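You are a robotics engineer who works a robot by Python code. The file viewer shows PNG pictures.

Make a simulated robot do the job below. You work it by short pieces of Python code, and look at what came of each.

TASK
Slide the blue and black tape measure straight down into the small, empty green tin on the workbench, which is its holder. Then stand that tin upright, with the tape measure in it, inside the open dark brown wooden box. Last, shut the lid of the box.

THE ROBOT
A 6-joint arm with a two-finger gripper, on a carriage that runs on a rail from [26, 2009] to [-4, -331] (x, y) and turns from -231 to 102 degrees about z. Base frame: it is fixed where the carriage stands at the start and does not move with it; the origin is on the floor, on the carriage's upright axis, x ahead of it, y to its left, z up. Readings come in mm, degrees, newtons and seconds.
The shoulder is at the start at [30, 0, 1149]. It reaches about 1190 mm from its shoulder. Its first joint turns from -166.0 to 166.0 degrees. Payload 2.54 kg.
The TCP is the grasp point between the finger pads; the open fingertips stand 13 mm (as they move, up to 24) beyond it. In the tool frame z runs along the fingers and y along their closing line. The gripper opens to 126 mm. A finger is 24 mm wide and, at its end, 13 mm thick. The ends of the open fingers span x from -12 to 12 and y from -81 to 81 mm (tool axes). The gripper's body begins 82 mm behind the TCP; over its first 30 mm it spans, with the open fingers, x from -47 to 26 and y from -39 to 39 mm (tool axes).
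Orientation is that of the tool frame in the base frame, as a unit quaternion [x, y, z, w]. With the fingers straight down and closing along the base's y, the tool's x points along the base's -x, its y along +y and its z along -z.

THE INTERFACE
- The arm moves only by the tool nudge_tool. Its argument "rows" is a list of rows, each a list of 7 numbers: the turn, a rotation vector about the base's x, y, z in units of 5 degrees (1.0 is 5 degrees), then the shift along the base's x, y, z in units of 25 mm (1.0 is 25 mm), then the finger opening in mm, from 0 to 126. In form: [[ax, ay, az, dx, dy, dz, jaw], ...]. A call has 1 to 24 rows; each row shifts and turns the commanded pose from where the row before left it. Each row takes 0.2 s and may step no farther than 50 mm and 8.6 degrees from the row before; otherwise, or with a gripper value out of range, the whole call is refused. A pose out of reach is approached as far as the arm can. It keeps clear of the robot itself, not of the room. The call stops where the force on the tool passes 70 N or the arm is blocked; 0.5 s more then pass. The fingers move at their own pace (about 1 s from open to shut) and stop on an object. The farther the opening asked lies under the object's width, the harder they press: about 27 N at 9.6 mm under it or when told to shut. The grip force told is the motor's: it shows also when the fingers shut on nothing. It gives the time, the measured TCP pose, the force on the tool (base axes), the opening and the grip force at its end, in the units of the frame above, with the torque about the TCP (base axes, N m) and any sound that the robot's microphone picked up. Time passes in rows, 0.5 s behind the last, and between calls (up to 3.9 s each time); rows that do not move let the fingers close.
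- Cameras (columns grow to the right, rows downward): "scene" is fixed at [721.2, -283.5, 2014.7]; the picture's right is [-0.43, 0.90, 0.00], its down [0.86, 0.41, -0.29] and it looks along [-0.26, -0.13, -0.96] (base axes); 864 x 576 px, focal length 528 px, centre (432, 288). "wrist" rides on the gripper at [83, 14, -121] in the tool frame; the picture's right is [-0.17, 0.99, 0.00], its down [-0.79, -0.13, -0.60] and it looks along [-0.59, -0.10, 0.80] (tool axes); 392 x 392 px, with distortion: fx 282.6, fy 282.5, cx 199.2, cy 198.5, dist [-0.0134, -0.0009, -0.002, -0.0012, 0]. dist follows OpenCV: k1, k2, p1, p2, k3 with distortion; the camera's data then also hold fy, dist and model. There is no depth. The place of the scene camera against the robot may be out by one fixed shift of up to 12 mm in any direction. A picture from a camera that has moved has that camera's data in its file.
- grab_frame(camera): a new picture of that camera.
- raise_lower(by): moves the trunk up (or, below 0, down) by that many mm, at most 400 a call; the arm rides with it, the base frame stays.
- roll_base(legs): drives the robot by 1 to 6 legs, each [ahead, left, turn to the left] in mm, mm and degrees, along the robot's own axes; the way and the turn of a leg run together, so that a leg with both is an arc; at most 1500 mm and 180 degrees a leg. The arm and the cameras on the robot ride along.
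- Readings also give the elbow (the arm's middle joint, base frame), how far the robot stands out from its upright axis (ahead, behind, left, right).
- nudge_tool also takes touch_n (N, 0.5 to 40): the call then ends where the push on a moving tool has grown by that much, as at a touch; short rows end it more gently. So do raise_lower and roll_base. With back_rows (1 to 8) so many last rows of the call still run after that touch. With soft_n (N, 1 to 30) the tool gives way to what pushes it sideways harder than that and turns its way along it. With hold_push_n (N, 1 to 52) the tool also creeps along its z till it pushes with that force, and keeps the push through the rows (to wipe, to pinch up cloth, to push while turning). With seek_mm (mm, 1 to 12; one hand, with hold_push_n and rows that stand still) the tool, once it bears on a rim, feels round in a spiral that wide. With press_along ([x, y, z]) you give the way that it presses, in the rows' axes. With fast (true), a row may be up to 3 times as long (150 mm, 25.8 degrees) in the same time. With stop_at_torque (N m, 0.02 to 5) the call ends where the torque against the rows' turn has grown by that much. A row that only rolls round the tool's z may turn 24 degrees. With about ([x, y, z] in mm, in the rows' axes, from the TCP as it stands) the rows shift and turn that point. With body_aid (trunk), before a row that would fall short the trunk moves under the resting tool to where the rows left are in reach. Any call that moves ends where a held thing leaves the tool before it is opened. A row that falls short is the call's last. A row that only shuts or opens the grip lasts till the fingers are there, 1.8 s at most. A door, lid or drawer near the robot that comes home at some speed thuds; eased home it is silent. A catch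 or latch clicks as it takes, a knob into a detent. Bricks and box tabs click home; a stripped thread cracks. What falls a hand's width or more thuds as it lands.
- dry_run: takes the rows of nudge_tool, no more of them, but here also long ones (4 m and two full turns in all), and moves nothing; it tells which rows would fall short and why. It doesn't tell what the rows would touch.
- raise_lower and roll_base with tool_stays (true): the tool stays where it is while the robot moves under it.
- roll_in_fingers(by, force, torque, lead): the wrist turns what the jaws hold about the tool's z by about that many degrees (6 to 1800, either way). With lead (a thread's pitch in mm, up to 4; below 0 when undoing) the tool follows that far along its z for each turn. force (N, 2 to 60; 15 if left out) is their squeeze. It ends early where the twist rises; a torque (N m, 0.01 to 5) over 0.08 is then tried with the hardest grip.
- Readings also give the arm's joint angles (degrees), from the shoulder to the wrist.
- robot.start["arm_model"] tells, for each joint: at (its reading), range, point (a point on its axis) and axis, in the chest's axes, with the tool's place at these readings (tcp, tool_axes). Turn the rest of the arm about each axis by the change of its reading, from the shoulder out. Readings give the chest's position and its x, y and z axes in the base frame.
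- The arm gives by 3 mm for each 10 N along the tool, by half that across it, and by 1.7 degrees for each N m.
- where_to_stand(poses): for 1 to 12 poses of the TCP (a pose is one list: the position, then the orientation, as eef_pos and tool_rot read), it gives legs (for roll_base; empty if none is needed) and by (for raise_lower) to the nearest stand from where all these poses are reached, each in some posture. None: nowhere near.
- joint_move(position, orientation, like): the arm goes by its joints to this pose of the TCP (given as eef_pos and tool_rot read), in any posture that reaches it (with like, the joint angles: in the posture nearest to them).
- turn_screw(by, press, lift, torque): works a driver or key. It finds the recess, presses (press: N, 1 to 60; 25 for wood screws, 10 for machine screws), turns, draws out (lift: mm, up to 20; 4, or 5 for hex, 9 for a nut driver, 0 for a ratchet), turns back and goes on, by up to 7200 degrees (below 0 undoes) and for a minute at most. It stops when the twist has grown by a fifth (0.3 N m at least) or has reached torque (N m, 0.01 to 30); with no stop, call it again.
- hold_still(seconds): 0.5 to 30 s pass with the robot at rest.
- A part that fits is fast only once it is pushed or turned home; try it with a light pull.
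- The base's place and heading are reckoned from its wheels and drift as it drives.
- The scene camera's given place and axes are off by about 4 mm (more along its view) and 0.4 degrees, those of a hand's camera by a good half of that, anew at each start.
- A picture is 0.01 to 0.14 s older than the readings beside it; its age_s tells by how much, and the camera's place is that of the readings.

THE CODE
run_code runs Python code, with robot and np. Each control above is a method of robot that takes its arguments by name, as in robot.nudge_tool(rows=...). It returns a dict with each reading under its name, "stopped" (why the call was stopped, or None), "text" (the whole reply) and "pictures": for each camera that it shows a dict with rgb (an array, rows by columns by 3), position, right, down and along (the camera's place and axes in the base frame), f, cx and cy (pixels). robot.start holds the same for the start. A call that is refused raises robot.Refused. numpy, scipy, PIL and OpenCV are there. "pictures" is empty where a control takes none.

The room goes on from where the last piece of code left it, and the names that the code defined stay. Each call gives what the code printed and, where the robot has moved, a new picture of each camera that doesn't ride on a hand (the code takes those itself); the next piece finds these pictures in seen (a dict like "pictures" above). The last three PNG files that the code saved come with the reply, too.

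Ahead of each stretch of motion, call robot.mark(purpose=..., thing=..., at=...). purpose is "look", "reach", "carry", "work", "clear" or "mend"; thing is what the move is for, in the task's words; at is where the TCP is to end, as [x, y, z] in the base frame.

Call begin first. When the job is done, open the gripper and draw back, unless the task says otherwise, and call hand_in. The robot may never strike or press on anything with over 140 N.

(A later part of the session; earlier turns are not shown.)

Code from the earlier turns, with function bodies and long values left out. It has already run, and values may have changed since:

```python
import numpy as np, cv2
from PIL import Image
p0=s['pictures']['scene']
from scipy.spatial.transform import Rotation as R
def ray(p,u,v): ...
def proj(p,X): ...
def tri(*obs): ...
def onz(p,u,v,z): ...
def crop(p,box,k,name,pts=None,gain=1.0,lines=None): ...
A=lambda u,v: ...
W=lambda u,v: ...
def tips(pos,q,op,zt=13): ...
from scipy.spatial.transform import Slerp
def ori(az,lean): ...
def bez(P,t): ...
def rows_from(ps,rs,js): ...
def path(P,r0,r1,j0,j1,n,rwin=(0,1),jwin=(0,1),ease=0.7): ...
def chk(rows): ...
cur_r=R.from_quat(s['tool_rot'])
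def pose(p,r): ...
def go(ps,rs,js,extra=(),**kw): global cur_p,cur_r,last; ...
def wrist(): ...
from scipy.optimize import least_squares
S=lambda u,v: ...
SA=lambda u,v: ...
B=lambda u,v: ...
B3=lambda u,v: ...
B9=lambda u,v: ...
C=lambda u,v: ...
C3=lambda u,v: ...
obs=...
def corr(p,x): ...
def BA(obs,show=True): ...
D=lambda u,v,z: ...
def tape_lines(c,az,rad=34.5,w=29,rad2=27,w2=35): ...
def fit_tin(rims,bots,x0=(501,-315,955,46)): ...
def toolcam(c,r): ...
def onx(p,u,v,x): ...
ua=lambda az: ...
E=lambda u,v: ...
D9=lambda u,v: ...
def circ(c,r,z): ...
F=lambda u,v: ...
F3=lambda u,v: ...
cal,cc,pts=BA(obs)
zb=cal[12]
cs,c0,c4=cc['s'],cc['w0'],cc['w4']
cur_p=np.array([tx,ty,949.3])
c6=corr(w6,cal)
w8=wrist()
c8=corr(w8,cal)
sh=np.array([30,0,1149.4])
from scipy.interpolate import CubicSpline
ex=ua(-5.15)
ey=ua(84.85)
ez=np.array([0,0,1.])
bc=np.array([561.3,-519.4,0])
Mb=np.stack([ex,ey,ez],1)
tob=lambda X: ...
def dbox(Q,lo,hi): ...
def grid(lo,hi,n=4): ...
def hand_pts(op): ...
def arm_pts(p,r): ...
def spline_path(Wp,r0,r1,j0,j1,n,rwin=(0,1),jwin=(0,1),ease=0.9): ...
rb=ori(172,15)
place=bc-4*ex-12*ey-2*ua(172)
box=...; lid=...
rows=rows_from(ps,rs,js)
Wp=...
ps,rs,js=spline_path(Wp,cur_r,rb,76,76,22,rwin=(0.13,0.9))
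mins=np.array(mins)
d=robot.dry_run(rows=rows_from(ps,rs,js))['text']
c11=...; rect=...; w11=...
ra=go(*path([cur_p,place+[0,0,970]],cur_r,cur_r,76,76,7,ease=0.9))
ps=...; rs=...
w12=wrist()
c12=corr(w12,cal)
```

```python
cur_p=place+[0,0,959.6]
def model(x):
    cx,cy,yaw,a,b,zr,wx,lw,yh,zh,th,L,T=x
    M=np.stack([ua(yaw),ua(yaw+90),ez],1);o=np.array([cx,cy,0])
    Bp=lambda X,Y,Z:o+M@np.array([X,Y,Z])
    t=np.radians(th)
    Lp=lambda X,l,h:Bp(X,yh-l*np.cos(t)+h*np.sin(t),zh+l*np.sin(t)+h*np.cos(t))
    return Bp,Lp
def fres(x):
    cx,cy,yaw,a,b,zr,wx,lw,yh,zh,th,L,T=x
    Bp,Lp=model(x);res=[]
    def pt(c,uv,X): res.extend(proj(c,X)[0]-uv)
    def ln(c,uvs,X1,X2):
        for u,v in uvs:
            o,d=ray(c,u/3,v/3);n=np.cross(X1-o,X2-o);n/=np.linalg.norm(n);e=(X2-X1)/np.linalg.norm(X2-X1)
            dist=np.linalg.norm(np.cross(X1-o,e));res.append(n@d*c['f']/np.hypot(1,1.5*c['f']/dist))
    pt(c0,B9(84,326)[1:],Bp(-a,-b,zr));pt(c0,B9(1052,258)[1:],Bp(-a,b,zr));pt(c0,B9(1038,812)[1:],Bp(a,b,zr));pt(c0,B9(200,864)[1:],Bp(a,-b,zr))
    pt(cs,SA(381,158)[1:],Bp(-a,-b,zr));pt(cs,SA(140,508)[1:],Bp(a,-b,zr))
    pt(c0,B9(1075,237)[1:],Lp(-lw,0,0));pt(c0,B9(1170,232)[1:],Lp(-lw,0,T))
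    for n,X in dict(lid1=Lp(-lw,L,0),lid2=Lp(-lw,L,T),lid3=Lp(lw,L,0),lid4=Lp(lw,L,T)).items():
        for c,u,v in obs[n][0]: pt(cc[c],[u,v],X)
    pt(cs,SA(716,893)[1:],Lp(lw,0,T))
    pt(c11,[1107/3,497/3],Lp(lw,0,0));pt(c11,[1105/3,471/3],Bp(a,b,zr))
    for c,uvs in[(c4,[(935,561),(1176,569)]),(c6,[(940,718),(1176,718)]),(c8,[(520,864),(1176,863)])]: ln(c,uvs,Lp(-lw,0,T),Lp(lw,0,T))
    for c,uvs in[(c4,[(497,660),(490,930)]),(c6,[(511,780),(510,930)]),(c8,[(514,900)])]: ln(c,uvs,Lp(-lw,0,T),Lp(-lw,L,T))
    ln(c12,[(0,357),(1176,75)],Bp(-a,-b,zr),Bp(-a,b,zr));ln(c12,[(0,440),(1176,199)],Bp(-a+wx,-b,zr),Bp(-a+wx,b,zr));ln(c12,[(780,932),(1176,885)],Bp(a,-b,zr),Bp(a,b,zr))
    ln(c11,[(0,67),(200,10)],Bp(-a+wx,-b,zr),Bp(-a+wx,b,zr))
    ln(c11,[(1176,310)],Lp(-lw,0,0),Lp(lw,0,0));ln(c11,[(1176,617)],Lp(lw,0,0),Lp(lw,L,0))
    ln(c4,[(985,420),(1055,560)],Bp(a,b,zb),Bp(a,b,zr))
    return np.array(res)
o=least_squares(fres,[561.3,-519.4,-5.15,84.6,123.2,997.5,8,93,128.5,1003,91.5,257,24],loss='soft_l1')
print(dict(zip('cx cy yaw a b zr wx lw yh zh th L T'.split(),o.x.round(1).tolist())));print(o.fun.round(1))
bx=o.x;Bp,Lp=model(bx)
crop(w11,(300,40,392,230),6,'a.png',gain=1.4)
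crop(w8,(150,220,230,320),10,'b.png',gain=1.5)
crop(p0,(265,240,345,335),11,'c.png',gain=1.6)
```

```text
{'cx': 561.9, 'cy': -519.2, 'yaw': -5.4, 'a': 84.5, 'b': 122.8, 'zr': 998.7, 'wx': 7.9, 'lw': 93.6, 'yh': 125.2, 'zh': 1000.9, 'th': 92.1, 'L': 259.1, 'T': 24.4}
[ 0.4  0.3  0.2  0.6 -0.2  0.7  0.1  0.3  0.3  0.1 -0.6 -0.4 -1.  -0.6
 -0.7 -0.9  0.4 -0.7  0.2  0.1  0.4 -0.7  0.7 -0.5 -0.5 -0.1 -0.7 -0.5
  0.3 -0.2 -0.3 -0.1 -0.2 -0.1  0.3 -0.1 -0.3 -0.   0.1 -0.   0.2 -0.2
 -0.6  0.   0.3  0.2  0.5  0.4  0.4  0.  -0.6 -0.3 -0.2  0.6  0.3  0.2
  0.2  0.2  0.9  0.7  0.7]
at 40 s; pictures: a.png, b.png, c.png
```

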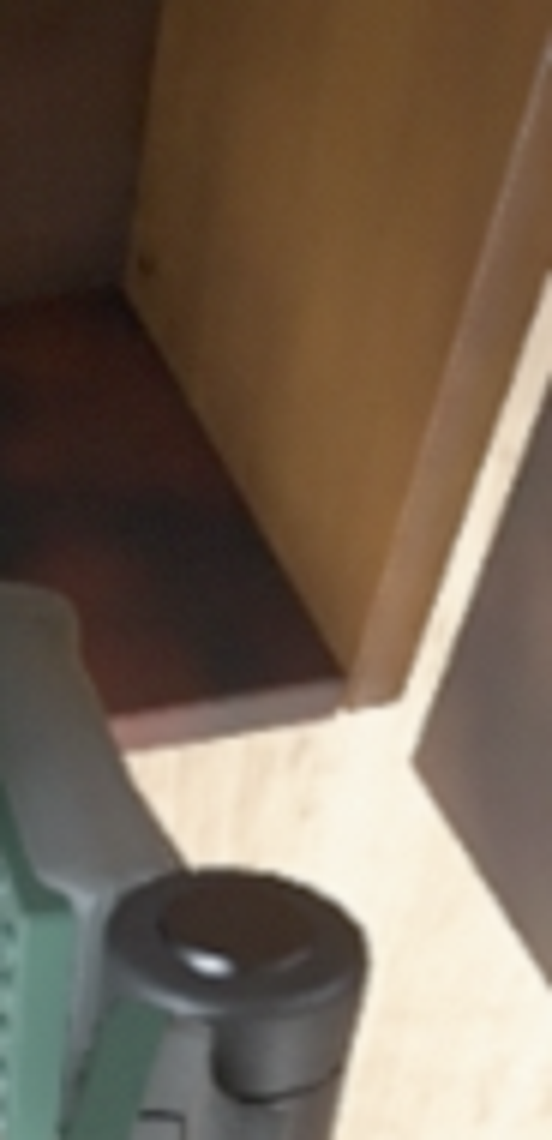

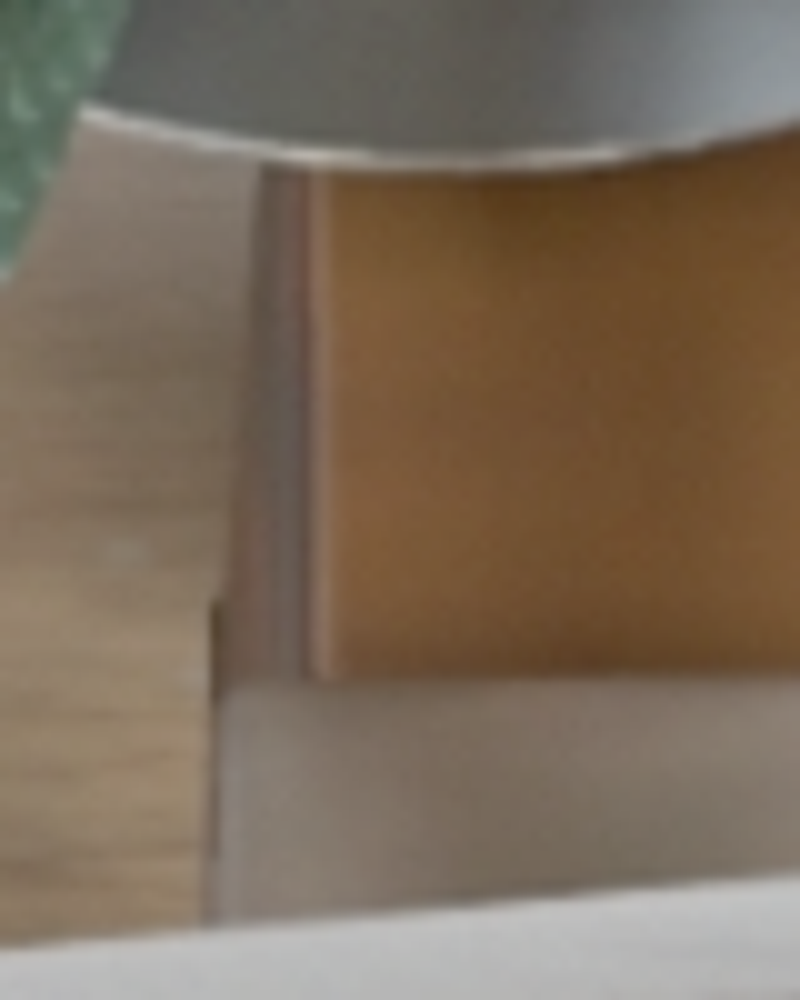

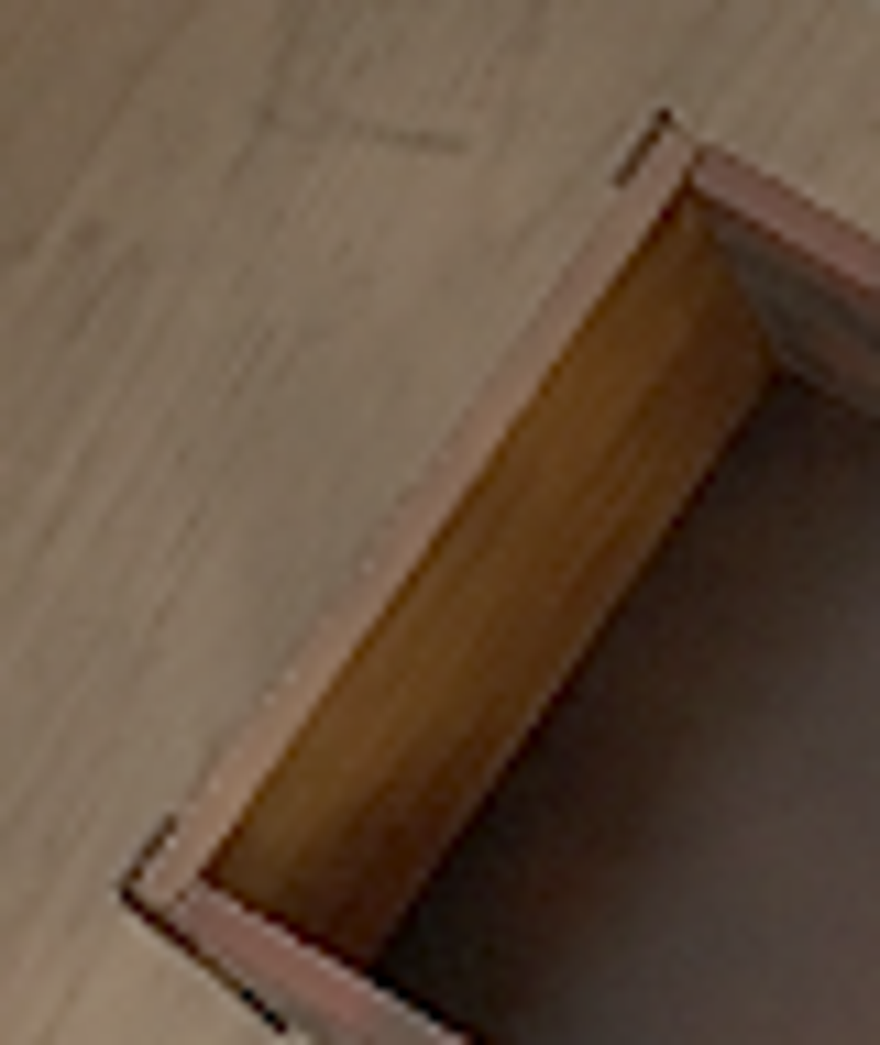

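```python
bc=np.array([bx[0],bx[1],0]);ex=ua(bx[2]);ey=ua(bx[2]+90);Mb=np.stack([ex,ey,ez],1)
out=place+[-14,3,1050]
robot.mark(purpose='clear',thing='green tin with the tape measure',at=out.tolist())
p_a=place+[0,0,959.0]
ps2,rs2,js2=path([p_a,p_a+[0,0,55],out],cur_r,cur_r,110,110,6,ease=0.7)
ps=np.vstack([cur_p,p_a,ps2]);rs=R.concatenate([cur_r]*len(ps));js=[76,76]+list(js2)
r13=go(ps,rs,js)
w13=wrist();c13=corr(w13,cal)
crop(c13,(0,0,392,392),3,'a.png',gain=1.4,lines=[circ(place+2*ua(172),46,975)])
```

```text
rows 8 max step 20.2 max turn 0.0
t: 42.5
eef_pos: [542.5, -528.9, 1048.5]
tool_rot: [0.069, 0.989, -0.009, 0.128]
contact_force: [0.6, 0.1, -1.0]
torque: [0.0, -0.01, -0.04]
opening: 108.7
grasp_force: 0.0
joint angles: [48.9, 34.7, 0.0, 125.6, 9.9, 78.9, -41.9]
elbow: [197.0, -194.1, 1516.7]
joints allow a turn about the tool's z of: [210.0, -130.0]
trunk travel left (down, up): [-369.0, 121.0]
robot x, y, heading: [2.3, -0.6, -0.1]
stands out: [569.0, 238.0, 2241.0, 601.0]
chest position: [0.2, 0.7, 1149.4]
chest axes: [[1.0, 0.0, 0.0001], [0.0, 1.0, 0.0], [-0.0001, 0.0, 1.0]]
err [-1.7 -0.6 -1.5] [0.03 0.25 0.02]
at 42 s; pictures: scene, a.png
```

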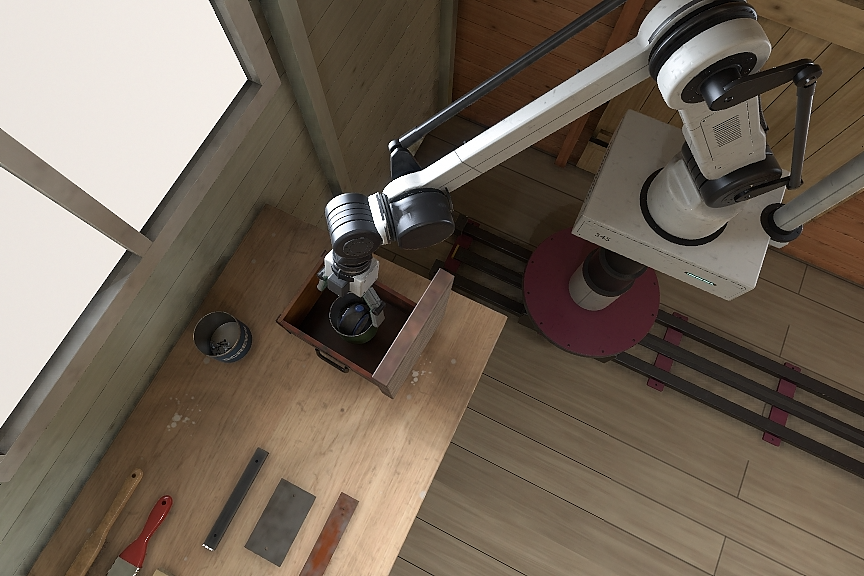

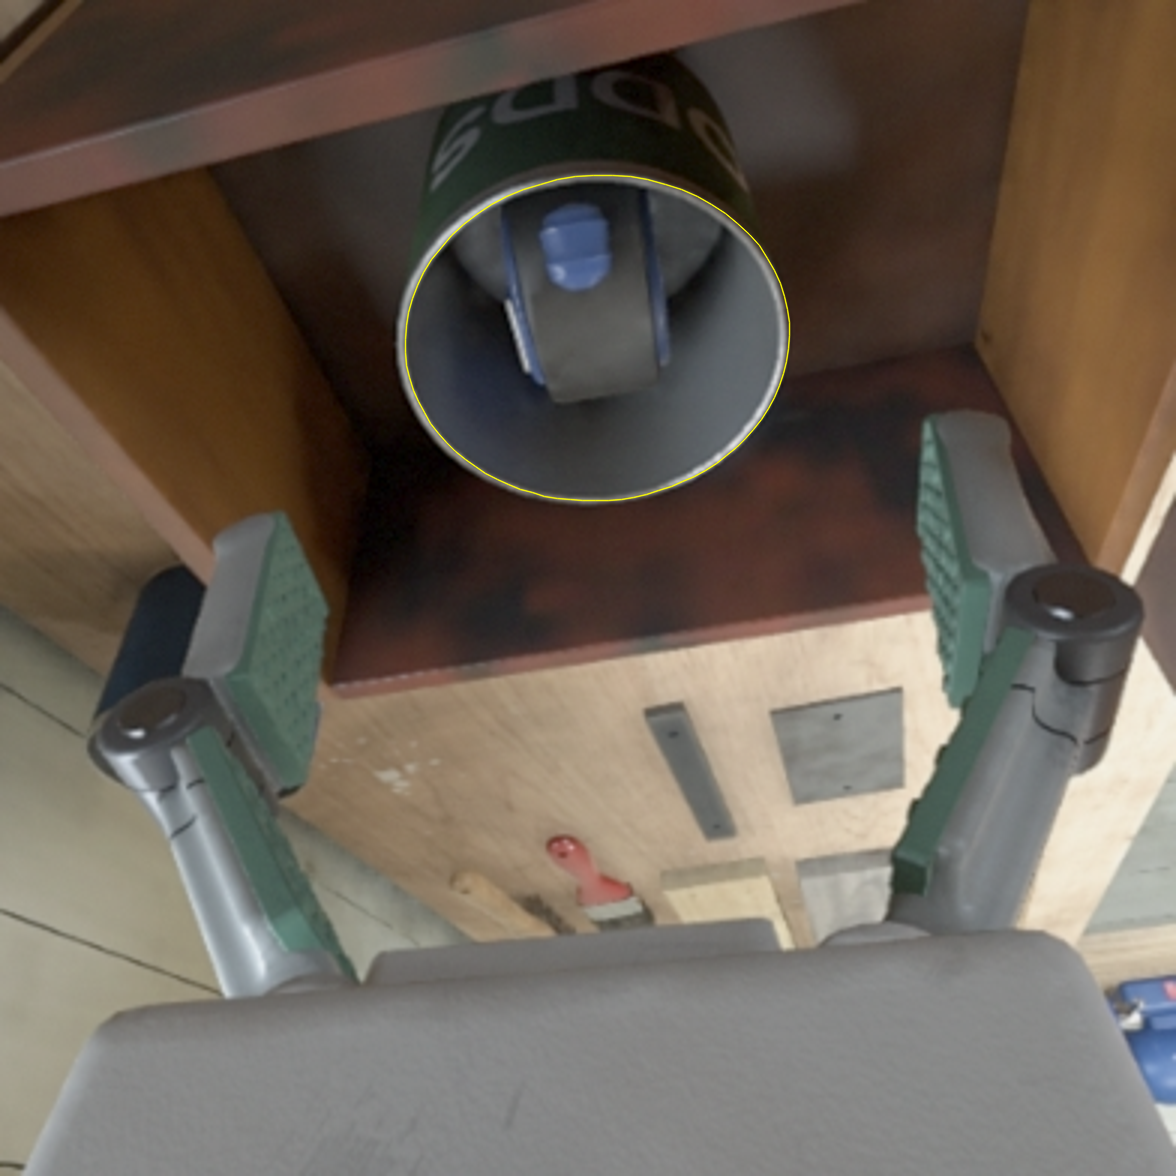

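```python
yh,zh,th0,Ll,Tl=bx[8:13];lw=bx[7]
RAD=215
def lidpose(th,xb,h=None,l=RAD):
    h=Tl/2 if h is None else h
    t=np.radians(th);rdir=-np.cos(t)*ey+np.sin(t)*ez;nd=np.sin(t)*ey+np.cos(t)*ez
    p=bc+xb*ex+yh*ey+zh*ez+l*rdir+h*nd
    return p,R.from_matrix(np.stack([-rdir,np.cross(ex,-rdir),ex],1))
XG=-lw-21.5+19
pg,rgl=lidpose(th0,XG);print(pg,rgl.as_matrix().round(2))
P=[cur_p,cur_p+[-60,20,90],pg-115*ex-25*ey-10*ez,pg-75*ex,pg]
ps,rs,js=path(P,cur_r,rgl,110,56,20,rwin=(0,0.8),jwin=(0,0.5),ease=0.8)
def fing_pts(op): return np.vstack([grid([-15,op/2,-42],[15,op/2+19,22]),grid([-15,-op/2-19,-42],[15,-op/2,22])])
lid=([-94,127,1000],[95,159,1262])
for i in range(len(ps)):
    H=tob(rs[i].apply(hand_pts(js[i]))+ps[i]);Ar=tob(arm_pts(ps[i],rs[i]))
    print(ps[i].round(0),tob(ps[i])[0].round(0),'lid',[round(dbox(Q,*lid)) for Q in(H,Ar)],'box',[round(dbox(Q,*box)) for Q in(H,)])
rows=rows_from(ps,rs,js);chk(rows);print(robot.dry_run(rows=rows)['text'])
arc=[lidpose(t,XG) for t in np.linspace(th0,0,12)]
pe,re=lidpose(0,XG-80)
pp=np.array([cur_p,ps[8],ps[14]]+[a[0] for a in arc]+[pe,pe+[0,0,60]]);rr=R.concatenate([cur_r,rs[8],rs[14]]+[a[1] for a in arc]+[re,re])
print(robot.dry_run(rows=rows_from(pp,rr,[50]*len(pp)))['text'])
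```

```text
[ 479.8495165  -365.53180379 1215.35505494] [[-0.    0.09  1.  ]
 [-0.04  0.99 -0.09]
 [-1.   -0.04  0.  ]]
[ 544. -528. 1050.] [ -17.  -11. 1050.] lid [63, 49] box [29]
[ 541. -527. 1054.] [ -20.  -10. 1054.] lid [63, 53] box [33]
[ 536. -525. 1061.] [ -25.   -8. 1061.] lid [63, 60] box [39]
[ 530. -522. 1070.] [ -32.   -6. 1070.] lid [62, 69] box [48]
[ 521. -517. 1081.] [-4.100e+01 -1.000e+00  1.081e+03] lid [60, 82] box [58]
[ 510. -510. 1092.] [ -52.    4. 1092.] lid [57, 97] box [69]
[ 499. -501. 1104.] [ -64.   12. 1104.] lid [53, 115] box [81]
[ 486. -491. 1117.] [ -78.   21. 1117.] lid [48, 134] box [94]
[ 473. -479. 1130.] [ -92.   31. 1130.] lid [41, 154] box [107]
[ 460. -466. 1142.] [-106.   43. 1142.] lid [33, 175] box [121]
[ 447. -452. 1155.] [-120.   56. 1155.] lid [24, 194] box [135]
[ 436. -437. 1167.] [-133.   70. 1167.] lid [18, 211] box [150]
[ 425. -420. 1179.] [-145.   85. 1179.] lid [28, 226] box [166]
[ 418. -404. 1190.] [-154.  101. 1190.] lid [38, 236] box [181]
[ 416. -386. 1201.] [-158.  118. 1201.] lid [43, 239] box [194]
[ 425. -372. 1209.] [-150.  133. 1209.] lid [36, 229] box [199]
[ 440. -366. 1213.] [-136.  141. 1213.] lid [24, 213] box [189]
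[ 454. -365. 1215.] [-122.  144. 1215.] lid [13, 198] box [178]
[ 466. -365. 1215.] [-110.  145. 1215.] lid [10, 186] box [169]
[ 475. -365. 1215.] [-101.  145. 1215.] lid [9, 177] box [163]
[ 480. -366. 1215.] [ -96.  145. 1215.] lid [9, 171] box [159]
rows 20 max step 22.8 max turn 6.6
every row is in reach
every row is in reach
at 42 s; pictures: scene
```

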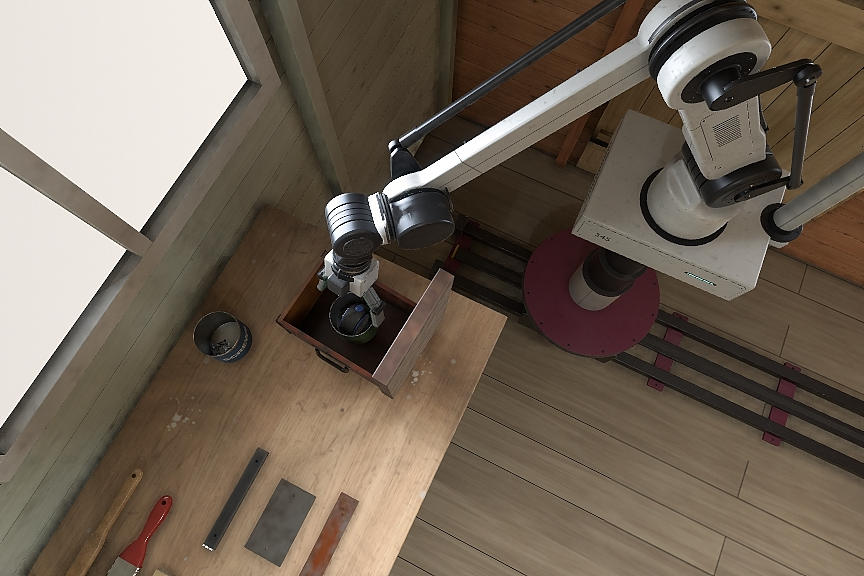

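```python
robot.mark(purpose='reach',thing='lid of the box',at=pg.tolist())
r14=go(*path(P,cur_r,rgl,110,56,18,rwin=(0,0.8),jwin=(0,0.45),ease=0.8))
w14=wrist();c14=corr(w14,cal)
def lid_lines(th):
    x=bx.copy();x[10]=th;Bp,Lp=model(x)
    seg=lambda a,b:np.linspace(a,b,12)
    return [seg(Lp(-lw,100,0),Lp(-lw,Ll,0)),seg(Lp(-lw,100,Tl),Lp(-lw,Ll,Tl)),seg(Lp(-lw,Ll,0),Lp(-lw,Ll,Tl))]
crop(c14,(0,0,392,392),3,'a.png',gain=1.4,lines=lid_lines(th0))
```

```text
rows 18 max step 25.4 max turn 7.3
t: 46.5
eef_pos: [479.9, -366.3, 1212.6]
tool_rot: [0.022, 0.708, -0.047, 0.705]
contact_force: [0.3, 0.4, -0.1]
torque: [-0.03, 0.02, -0.01]
opening: 54.5
grasp_force: 0.1
joint angles: [57.9, 15.2, 0.0, 152.8, 89.8, 52.5, -92.0]
elbow: [90.4, -96.3, 1585.4]
joints allow a turn about the tool's z of: [260.0, -80.0]
trunk travel left (down, up): [-369.0, 121.0]
robot x, y, heading: [2.3, -0.6, -0.1]
stands out: [508.0, 238.0, 2241.0, 562.0]
chest position: [0.3, 0.7, 1149.4]
chest axes: [[1.0, 0.0, 0.0], [0.0, 1.0, 0.0], [0.0, 0.0, 1.0]]
err [ 0.1 -0.8 -2.8] [ 0.07  0.14 -0.18]
at 46 s; pictures: scene, a.png
```

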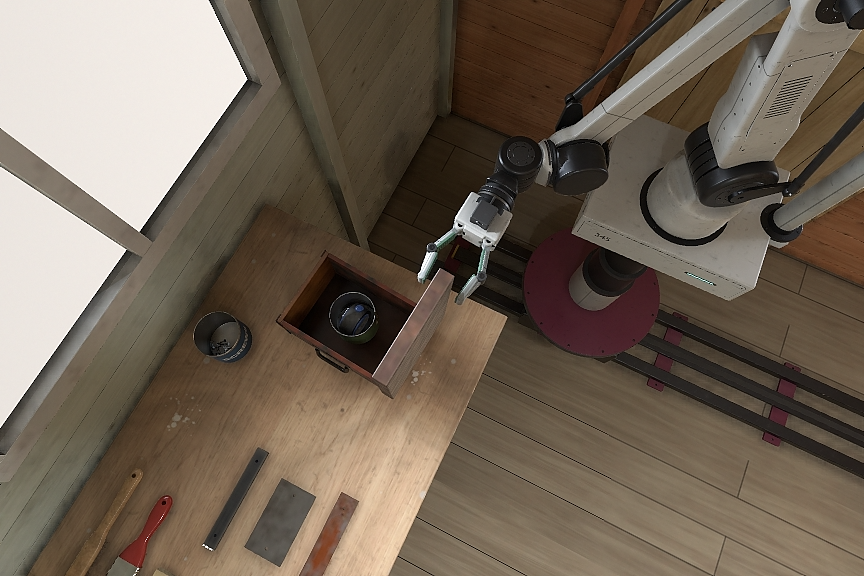

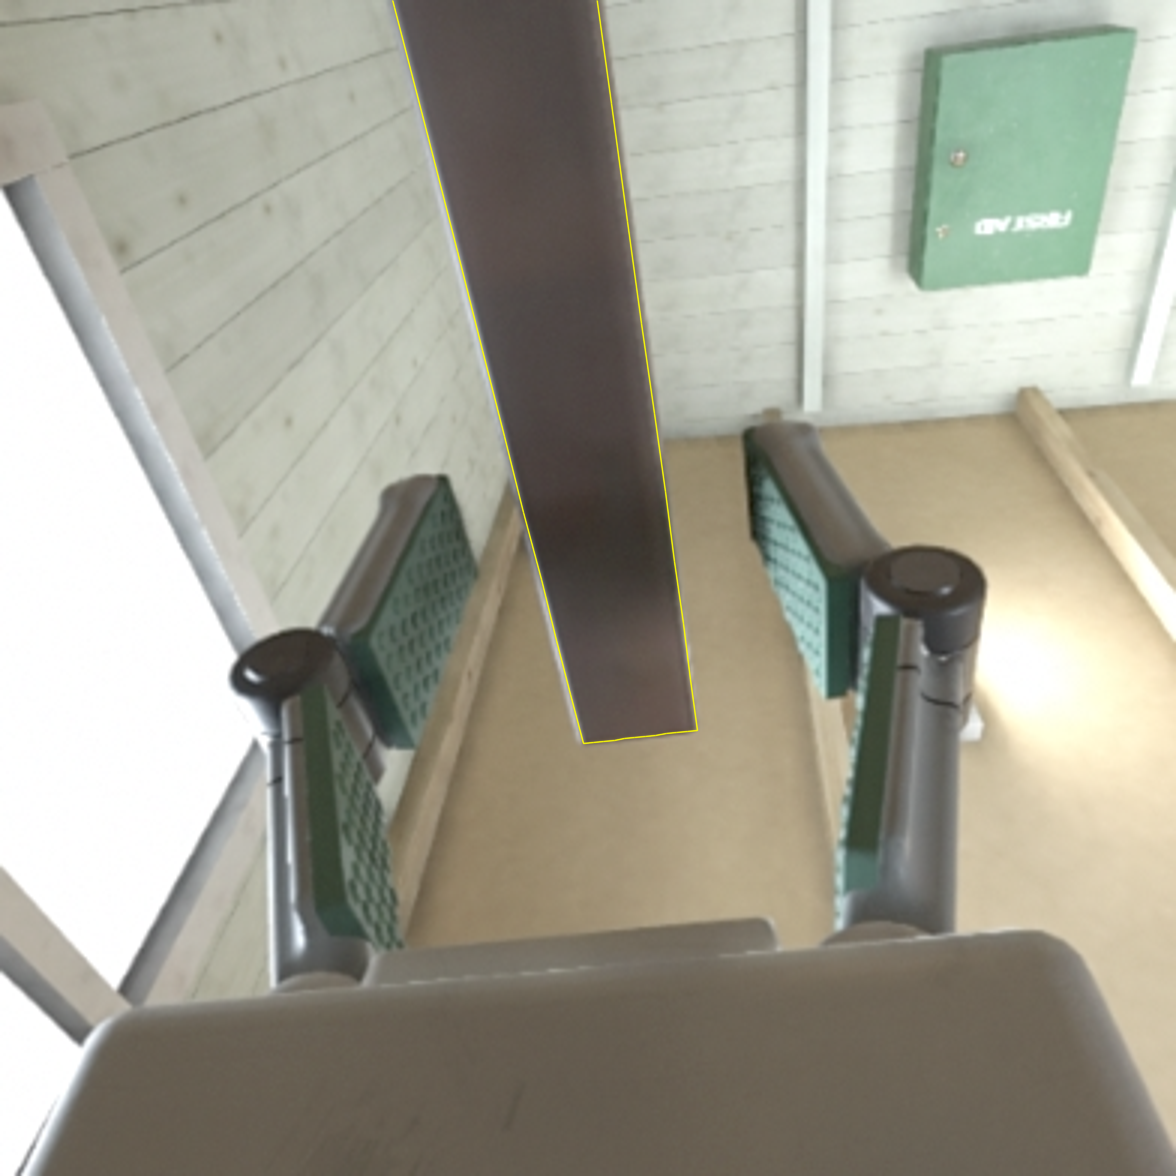

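```python
p14=seen['scene']
u=np.linspace(0,1,20);u=0.05*u+0.95*(3*u*u-2*u**3)
ths=th0+(7.0-th0)*u
arc=[lidpose(t,XG) for t in ths]
ps=np.array([cur_p]+[a[0] for a in arc]);rs=R.concatenate([cur_r]+[a[1] for a in arc])
robot.mark(purpose='work',thing='lid of the box',at=lidpose(0,-110)[0].tolist())
r15=go(ps,rs,[56]+[31]*len(arc))
w15=wrist();c15=corr(w15,cal)
crop(c15,(0,0,392,392),3,'a.png',gain=1.6,lines=lid_lines(7.0)+[np.linspace(Bp(-bx[3],-bx[4],bx[5]),Bp(-bx[3],20,bx[5]),10)])
crop(corr(p14,cal),(400,215,510,320),10,'b.png',gain=1.3,lines=tips(np.array(r14['eef_pos']),r14['tool_rot'],r14['opening'],20))
```

```text
rows 20 max step 24.8 max turn 6.6
t: 51.4
eef_pos: [458.0, -597.1, 1037.8]
tool_rot: [0.494, 0.506, 0.445, 0.55]
contact_force: [0.0, -0.8, -1.5]
torque: [0.01, 0.02, -0.01]
opening: 30.1
grasp_force: 0.9
joint angles: [71.5, 52.3, 0.0, 158.3, 90.0, 66.2, -6.8]
elbow: [142.5, -334.6, 1423.5]
joints allow a turn about the tool's z of: [180.0, -160.0]
trunk travel left (down, up): [-369.0, 121.0]
robot x, y, heading: [2.3, -0.6, -0.1]
stands out: [484.0, 238.0, 2241.0, 637.0]
chest position: [0.3, 0.6, 1149.4]
chest axes: [[1.0, 0.0, 0.0], [0.0, 1.0, 0.0001], [0.0, -0.0001, 1.0]]
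err [ 0.  -0.7 -1.4] [ 0.28 -0.05  0.08]
at 51 s; pictures: scene, a.png, b.png
```

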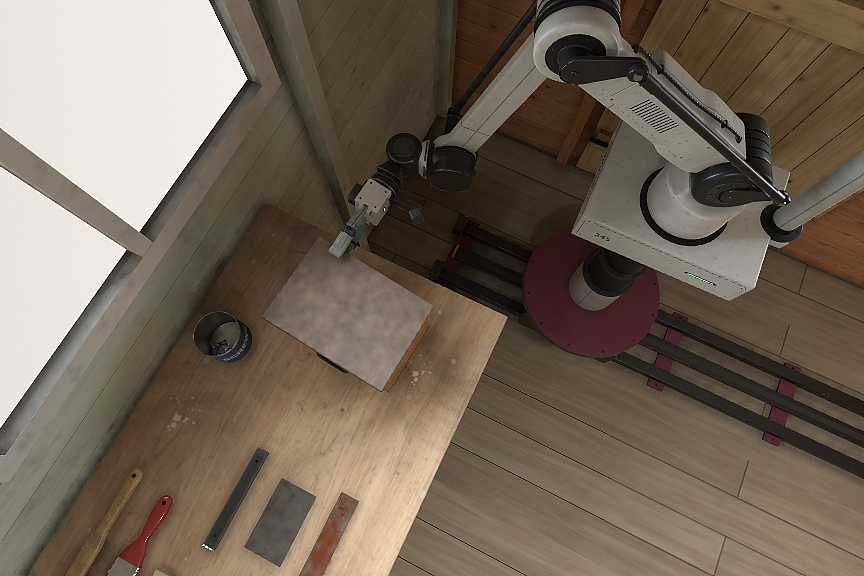

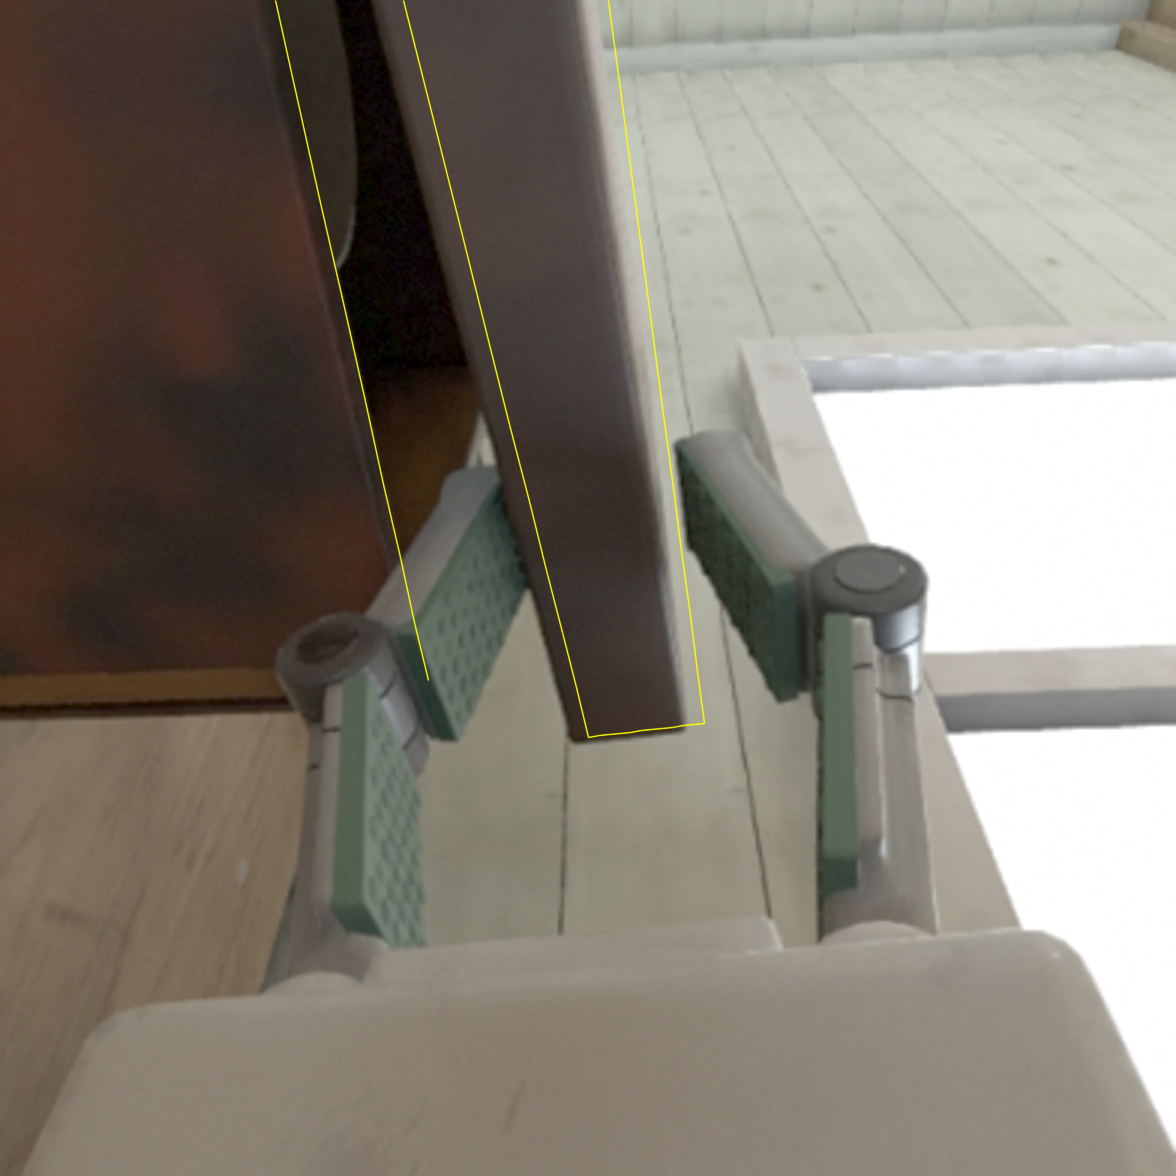

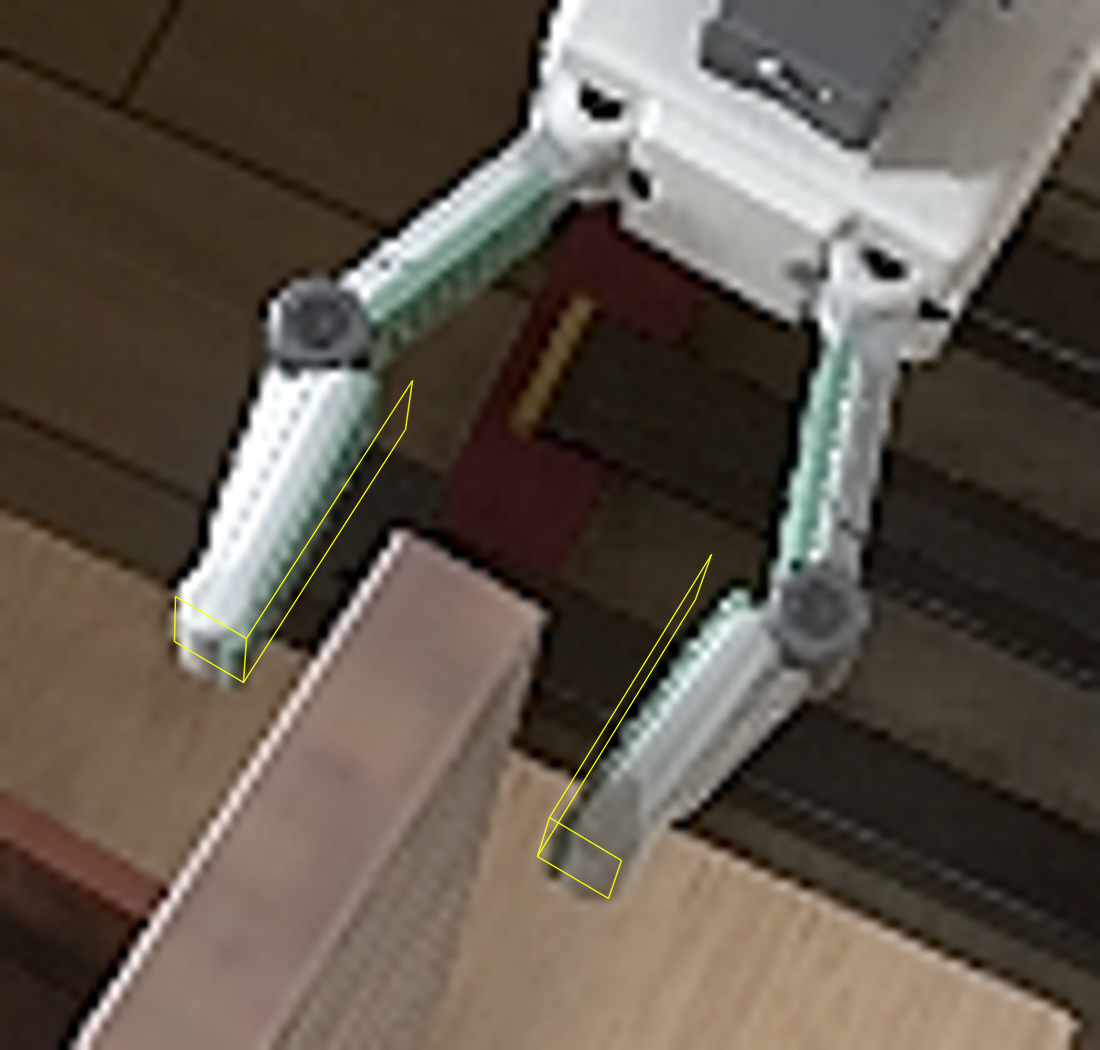

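```python
ct=toolcam(c15,r15)
for w_ in (10,11,12): print(w_,onx(ct,677/3,443/3,w_).round(1),onx(ct,686/3,540/3,-w_).round(1))
print('lid corner',onx(ct,572/3,742/3,-43.6).round(1),onx(ct,686/3,731/3,-43.6).round(1))
XE=-110.0
seq=[(6.4,-101.5,0),(5.9,-107,0),(5.2,XE,0),(4.0,XE,0),(2.8,XE,0),(1.7,XE,0),(0.8,XE,0),(0,XE,0),(0,XE,-2),(0,XE,-4),(0,XE,-5.5),(0,XE,-7),(0,XE,-8.5)]
arc=[lidpose(t,x,Tl/2+dh) for t,x,dh in seq]
ps=np.array([cur_p]+[a[0] for a in arc]);rs=R.concatenate([cur_r]+[a[1] for a in arc])
robot.mark(purpose='work',thing='lid of the box',at=lidpose(0,XE,Tl/2-5)[0].tolist())
r16=go(ps,rs,[31]*len(ps),touch_n=5)
w16=wrist();c16=corr(w16,cal)
crop(c16,(0,0,392,392),3,'a.png',gain=1.6)
```

```text
10 [10.  15.6 23.7] [-10.   15.1  20.5]
11 [11.  15.6 21.7] [-11.   15.1  22. ]
12 [12.  15.5 19.8] [-12.   15.1  23.5]
lid corner [-43.6 -13.9   1.3] [-43.6  10.    0.6]
rows 13 max step 5.8 max turn 1.2
t: 54.3
eef_pos: [443.3, -599.9, 1008.3]
tool_rot: [0.521, 0.476, 0.477, 0.524]
contact_force: [0.5, -0.9, 2.9]
torque: [0.02, -0.09, -0.02]
opening: 30.1
grasp_force: 1.0
joint angles: [72.8, 56.0, 0.0, 161.1, 90.1, 67.5, -0.1]
elbow: [140.9, -354.0, 1399.1]
joints allow a turn about the tool's z of: [170.0, -170.0]
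trunk travel left (down, up): [-369.0, 121.0]
robot x, y, heading: [2.3, -0.6, -0.1]
stands out: [470.0, 238.0, 2241.0, 637.0]
chest position: [0.2, 0.8, 1149.3]
chest axes: [[1.0, 0.0, 0.0001], [0.0, 1.0, -0.0001], [-0.0001, 0.0001, 1.0]]
stopped in row 12: the force on the tool changed by as much as was asked; the commanded pose now lies on the row's line, as far along as the tool got
err [-0.6 -1.7  3.7] [-0.13 -0.22  0.14]
at 54 s; pictures: scene, a.png
```

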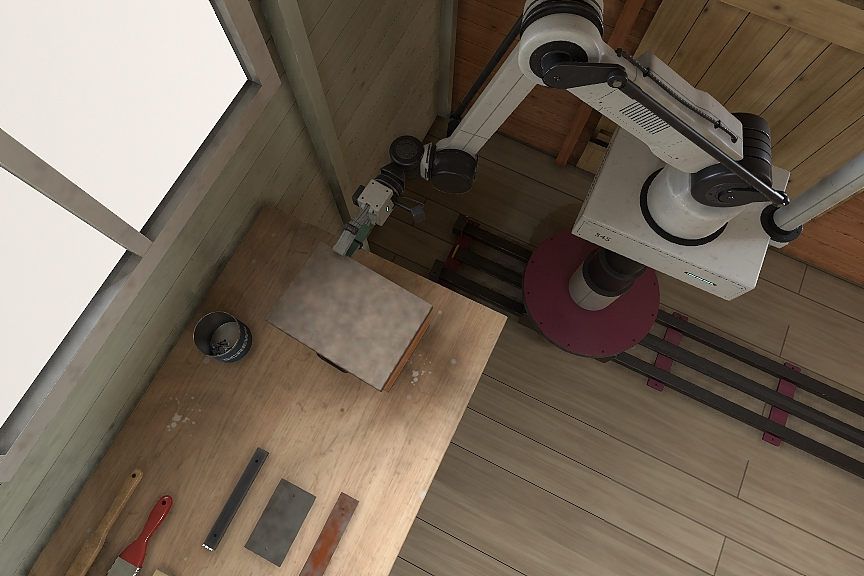

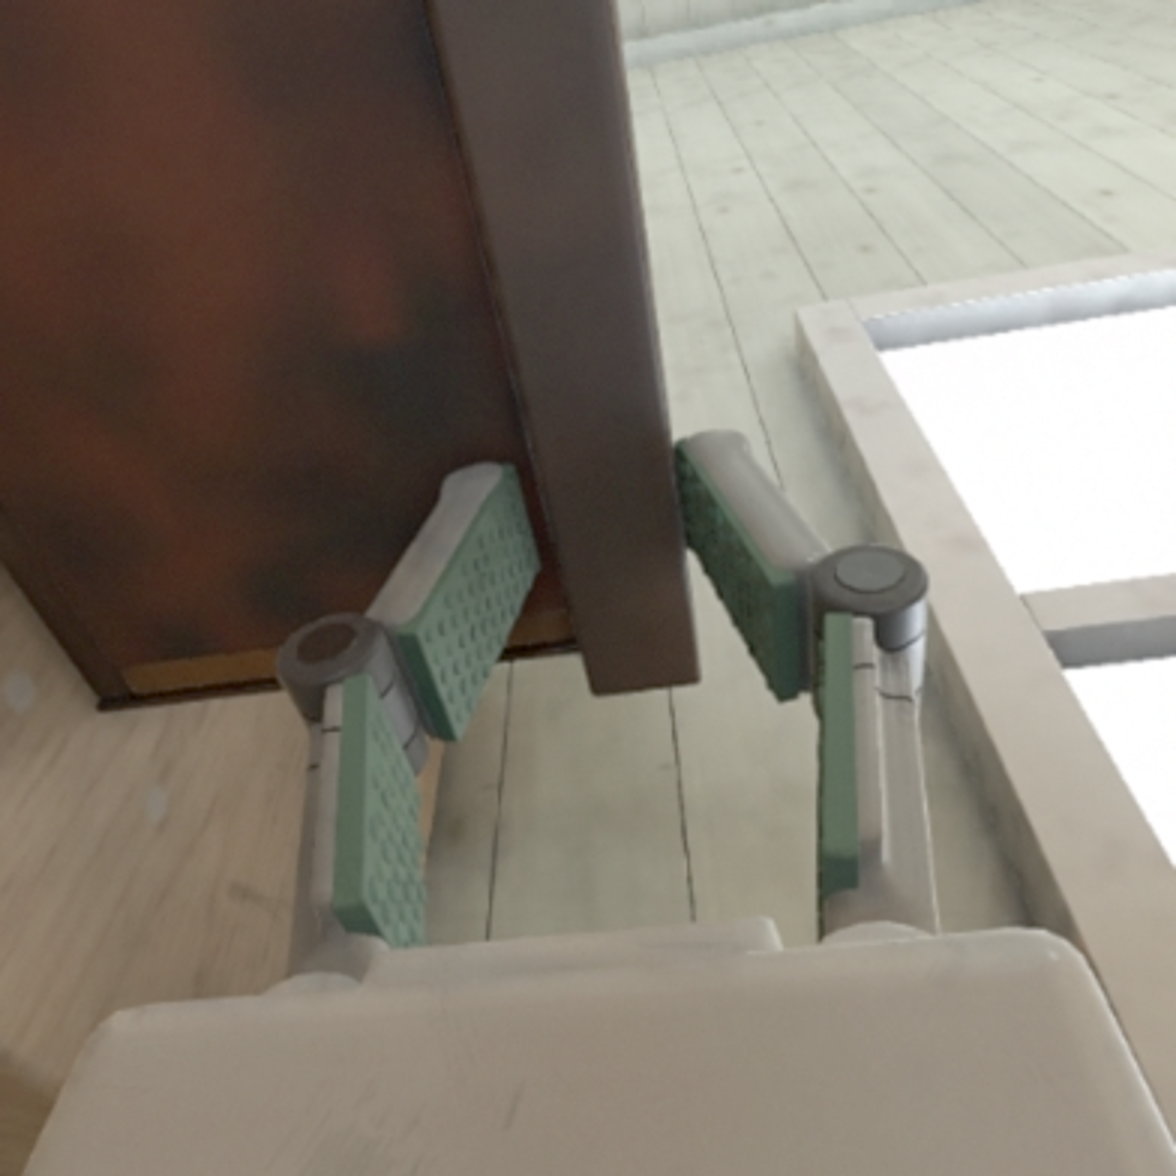

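```python
cur_p=np.array([cur_p[0],cur_p[1],1008.0])
end=cur_p-105*ex+55*ez
ps2,rs2,js2=path([cur_p,cur_p-70*ex,end],cur_r,cur_r,60,80,7,ease=0.9)
d=robot.dry_run(rows=rows_from(ps2,rs2,js2))['text'];print(d, 'back wall',onz(cs,450,115,0).round(0))
if 'every row' in d:
    robot.mark(purpose='clear',thing='lid of the box',at=end.tolist())
    r17=go(ps2,rs2,js2)
    w17=wrist();c17=corr(w17,cal)
    crop(c17,(0,0,392,392),3,'a.png',gain=1.7,lines=lid_lines(0.0))
    pe=robot.grab_frame(camera='scene')['pictures']['scene']
    Image.fromarray(np.hstack([p0['rgb'][200:576,40:520],pe['rgb'][200:576,40:520]])).resize((1920,752),Image.BICUBIC).save('b.png')
```

```text
every row is in reach back wall [-589. -807.    0.]
rows 7 max step 25.5 max turn 0.0
t: 56.2
eef_pos: [340.1, -588.7, 1063.8]
tool_rot: [0.524, 0.475, 0.476, 0.524]
contact_force: [-0.8, 0.6, 0.9]
torque: [-0.01, -0.01, 0.04]
opening: 77.2
grasp_force: 0.1
joint angles: [82.4, 47.5, 0.0, 160.1, 90.0, 76.9, 0.0]
elbow: [76.8, -327.4, 1449.5]
joints allow a turn about the tool's z of: [170.0, -170.0]
trunk travel left (down, up): [-369.0, 121.0]
robot x, y, heading: [2.3, -0.6, -0.1]
stands out: [363.0, 238.0, 2241.0, 626.0]
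chest position: [0.3, 0.7, 1149.4]
chest axes: [[1.0, 0.0, 0.0], [0.0, 1.0, 0.0], [0.0, 0.0, 1.0]]
err [ 0.8 -0.4  0.8] [ 0.05 -0.06 -0.14]
at 56 s; pictures: scene, a.png, b.png
```

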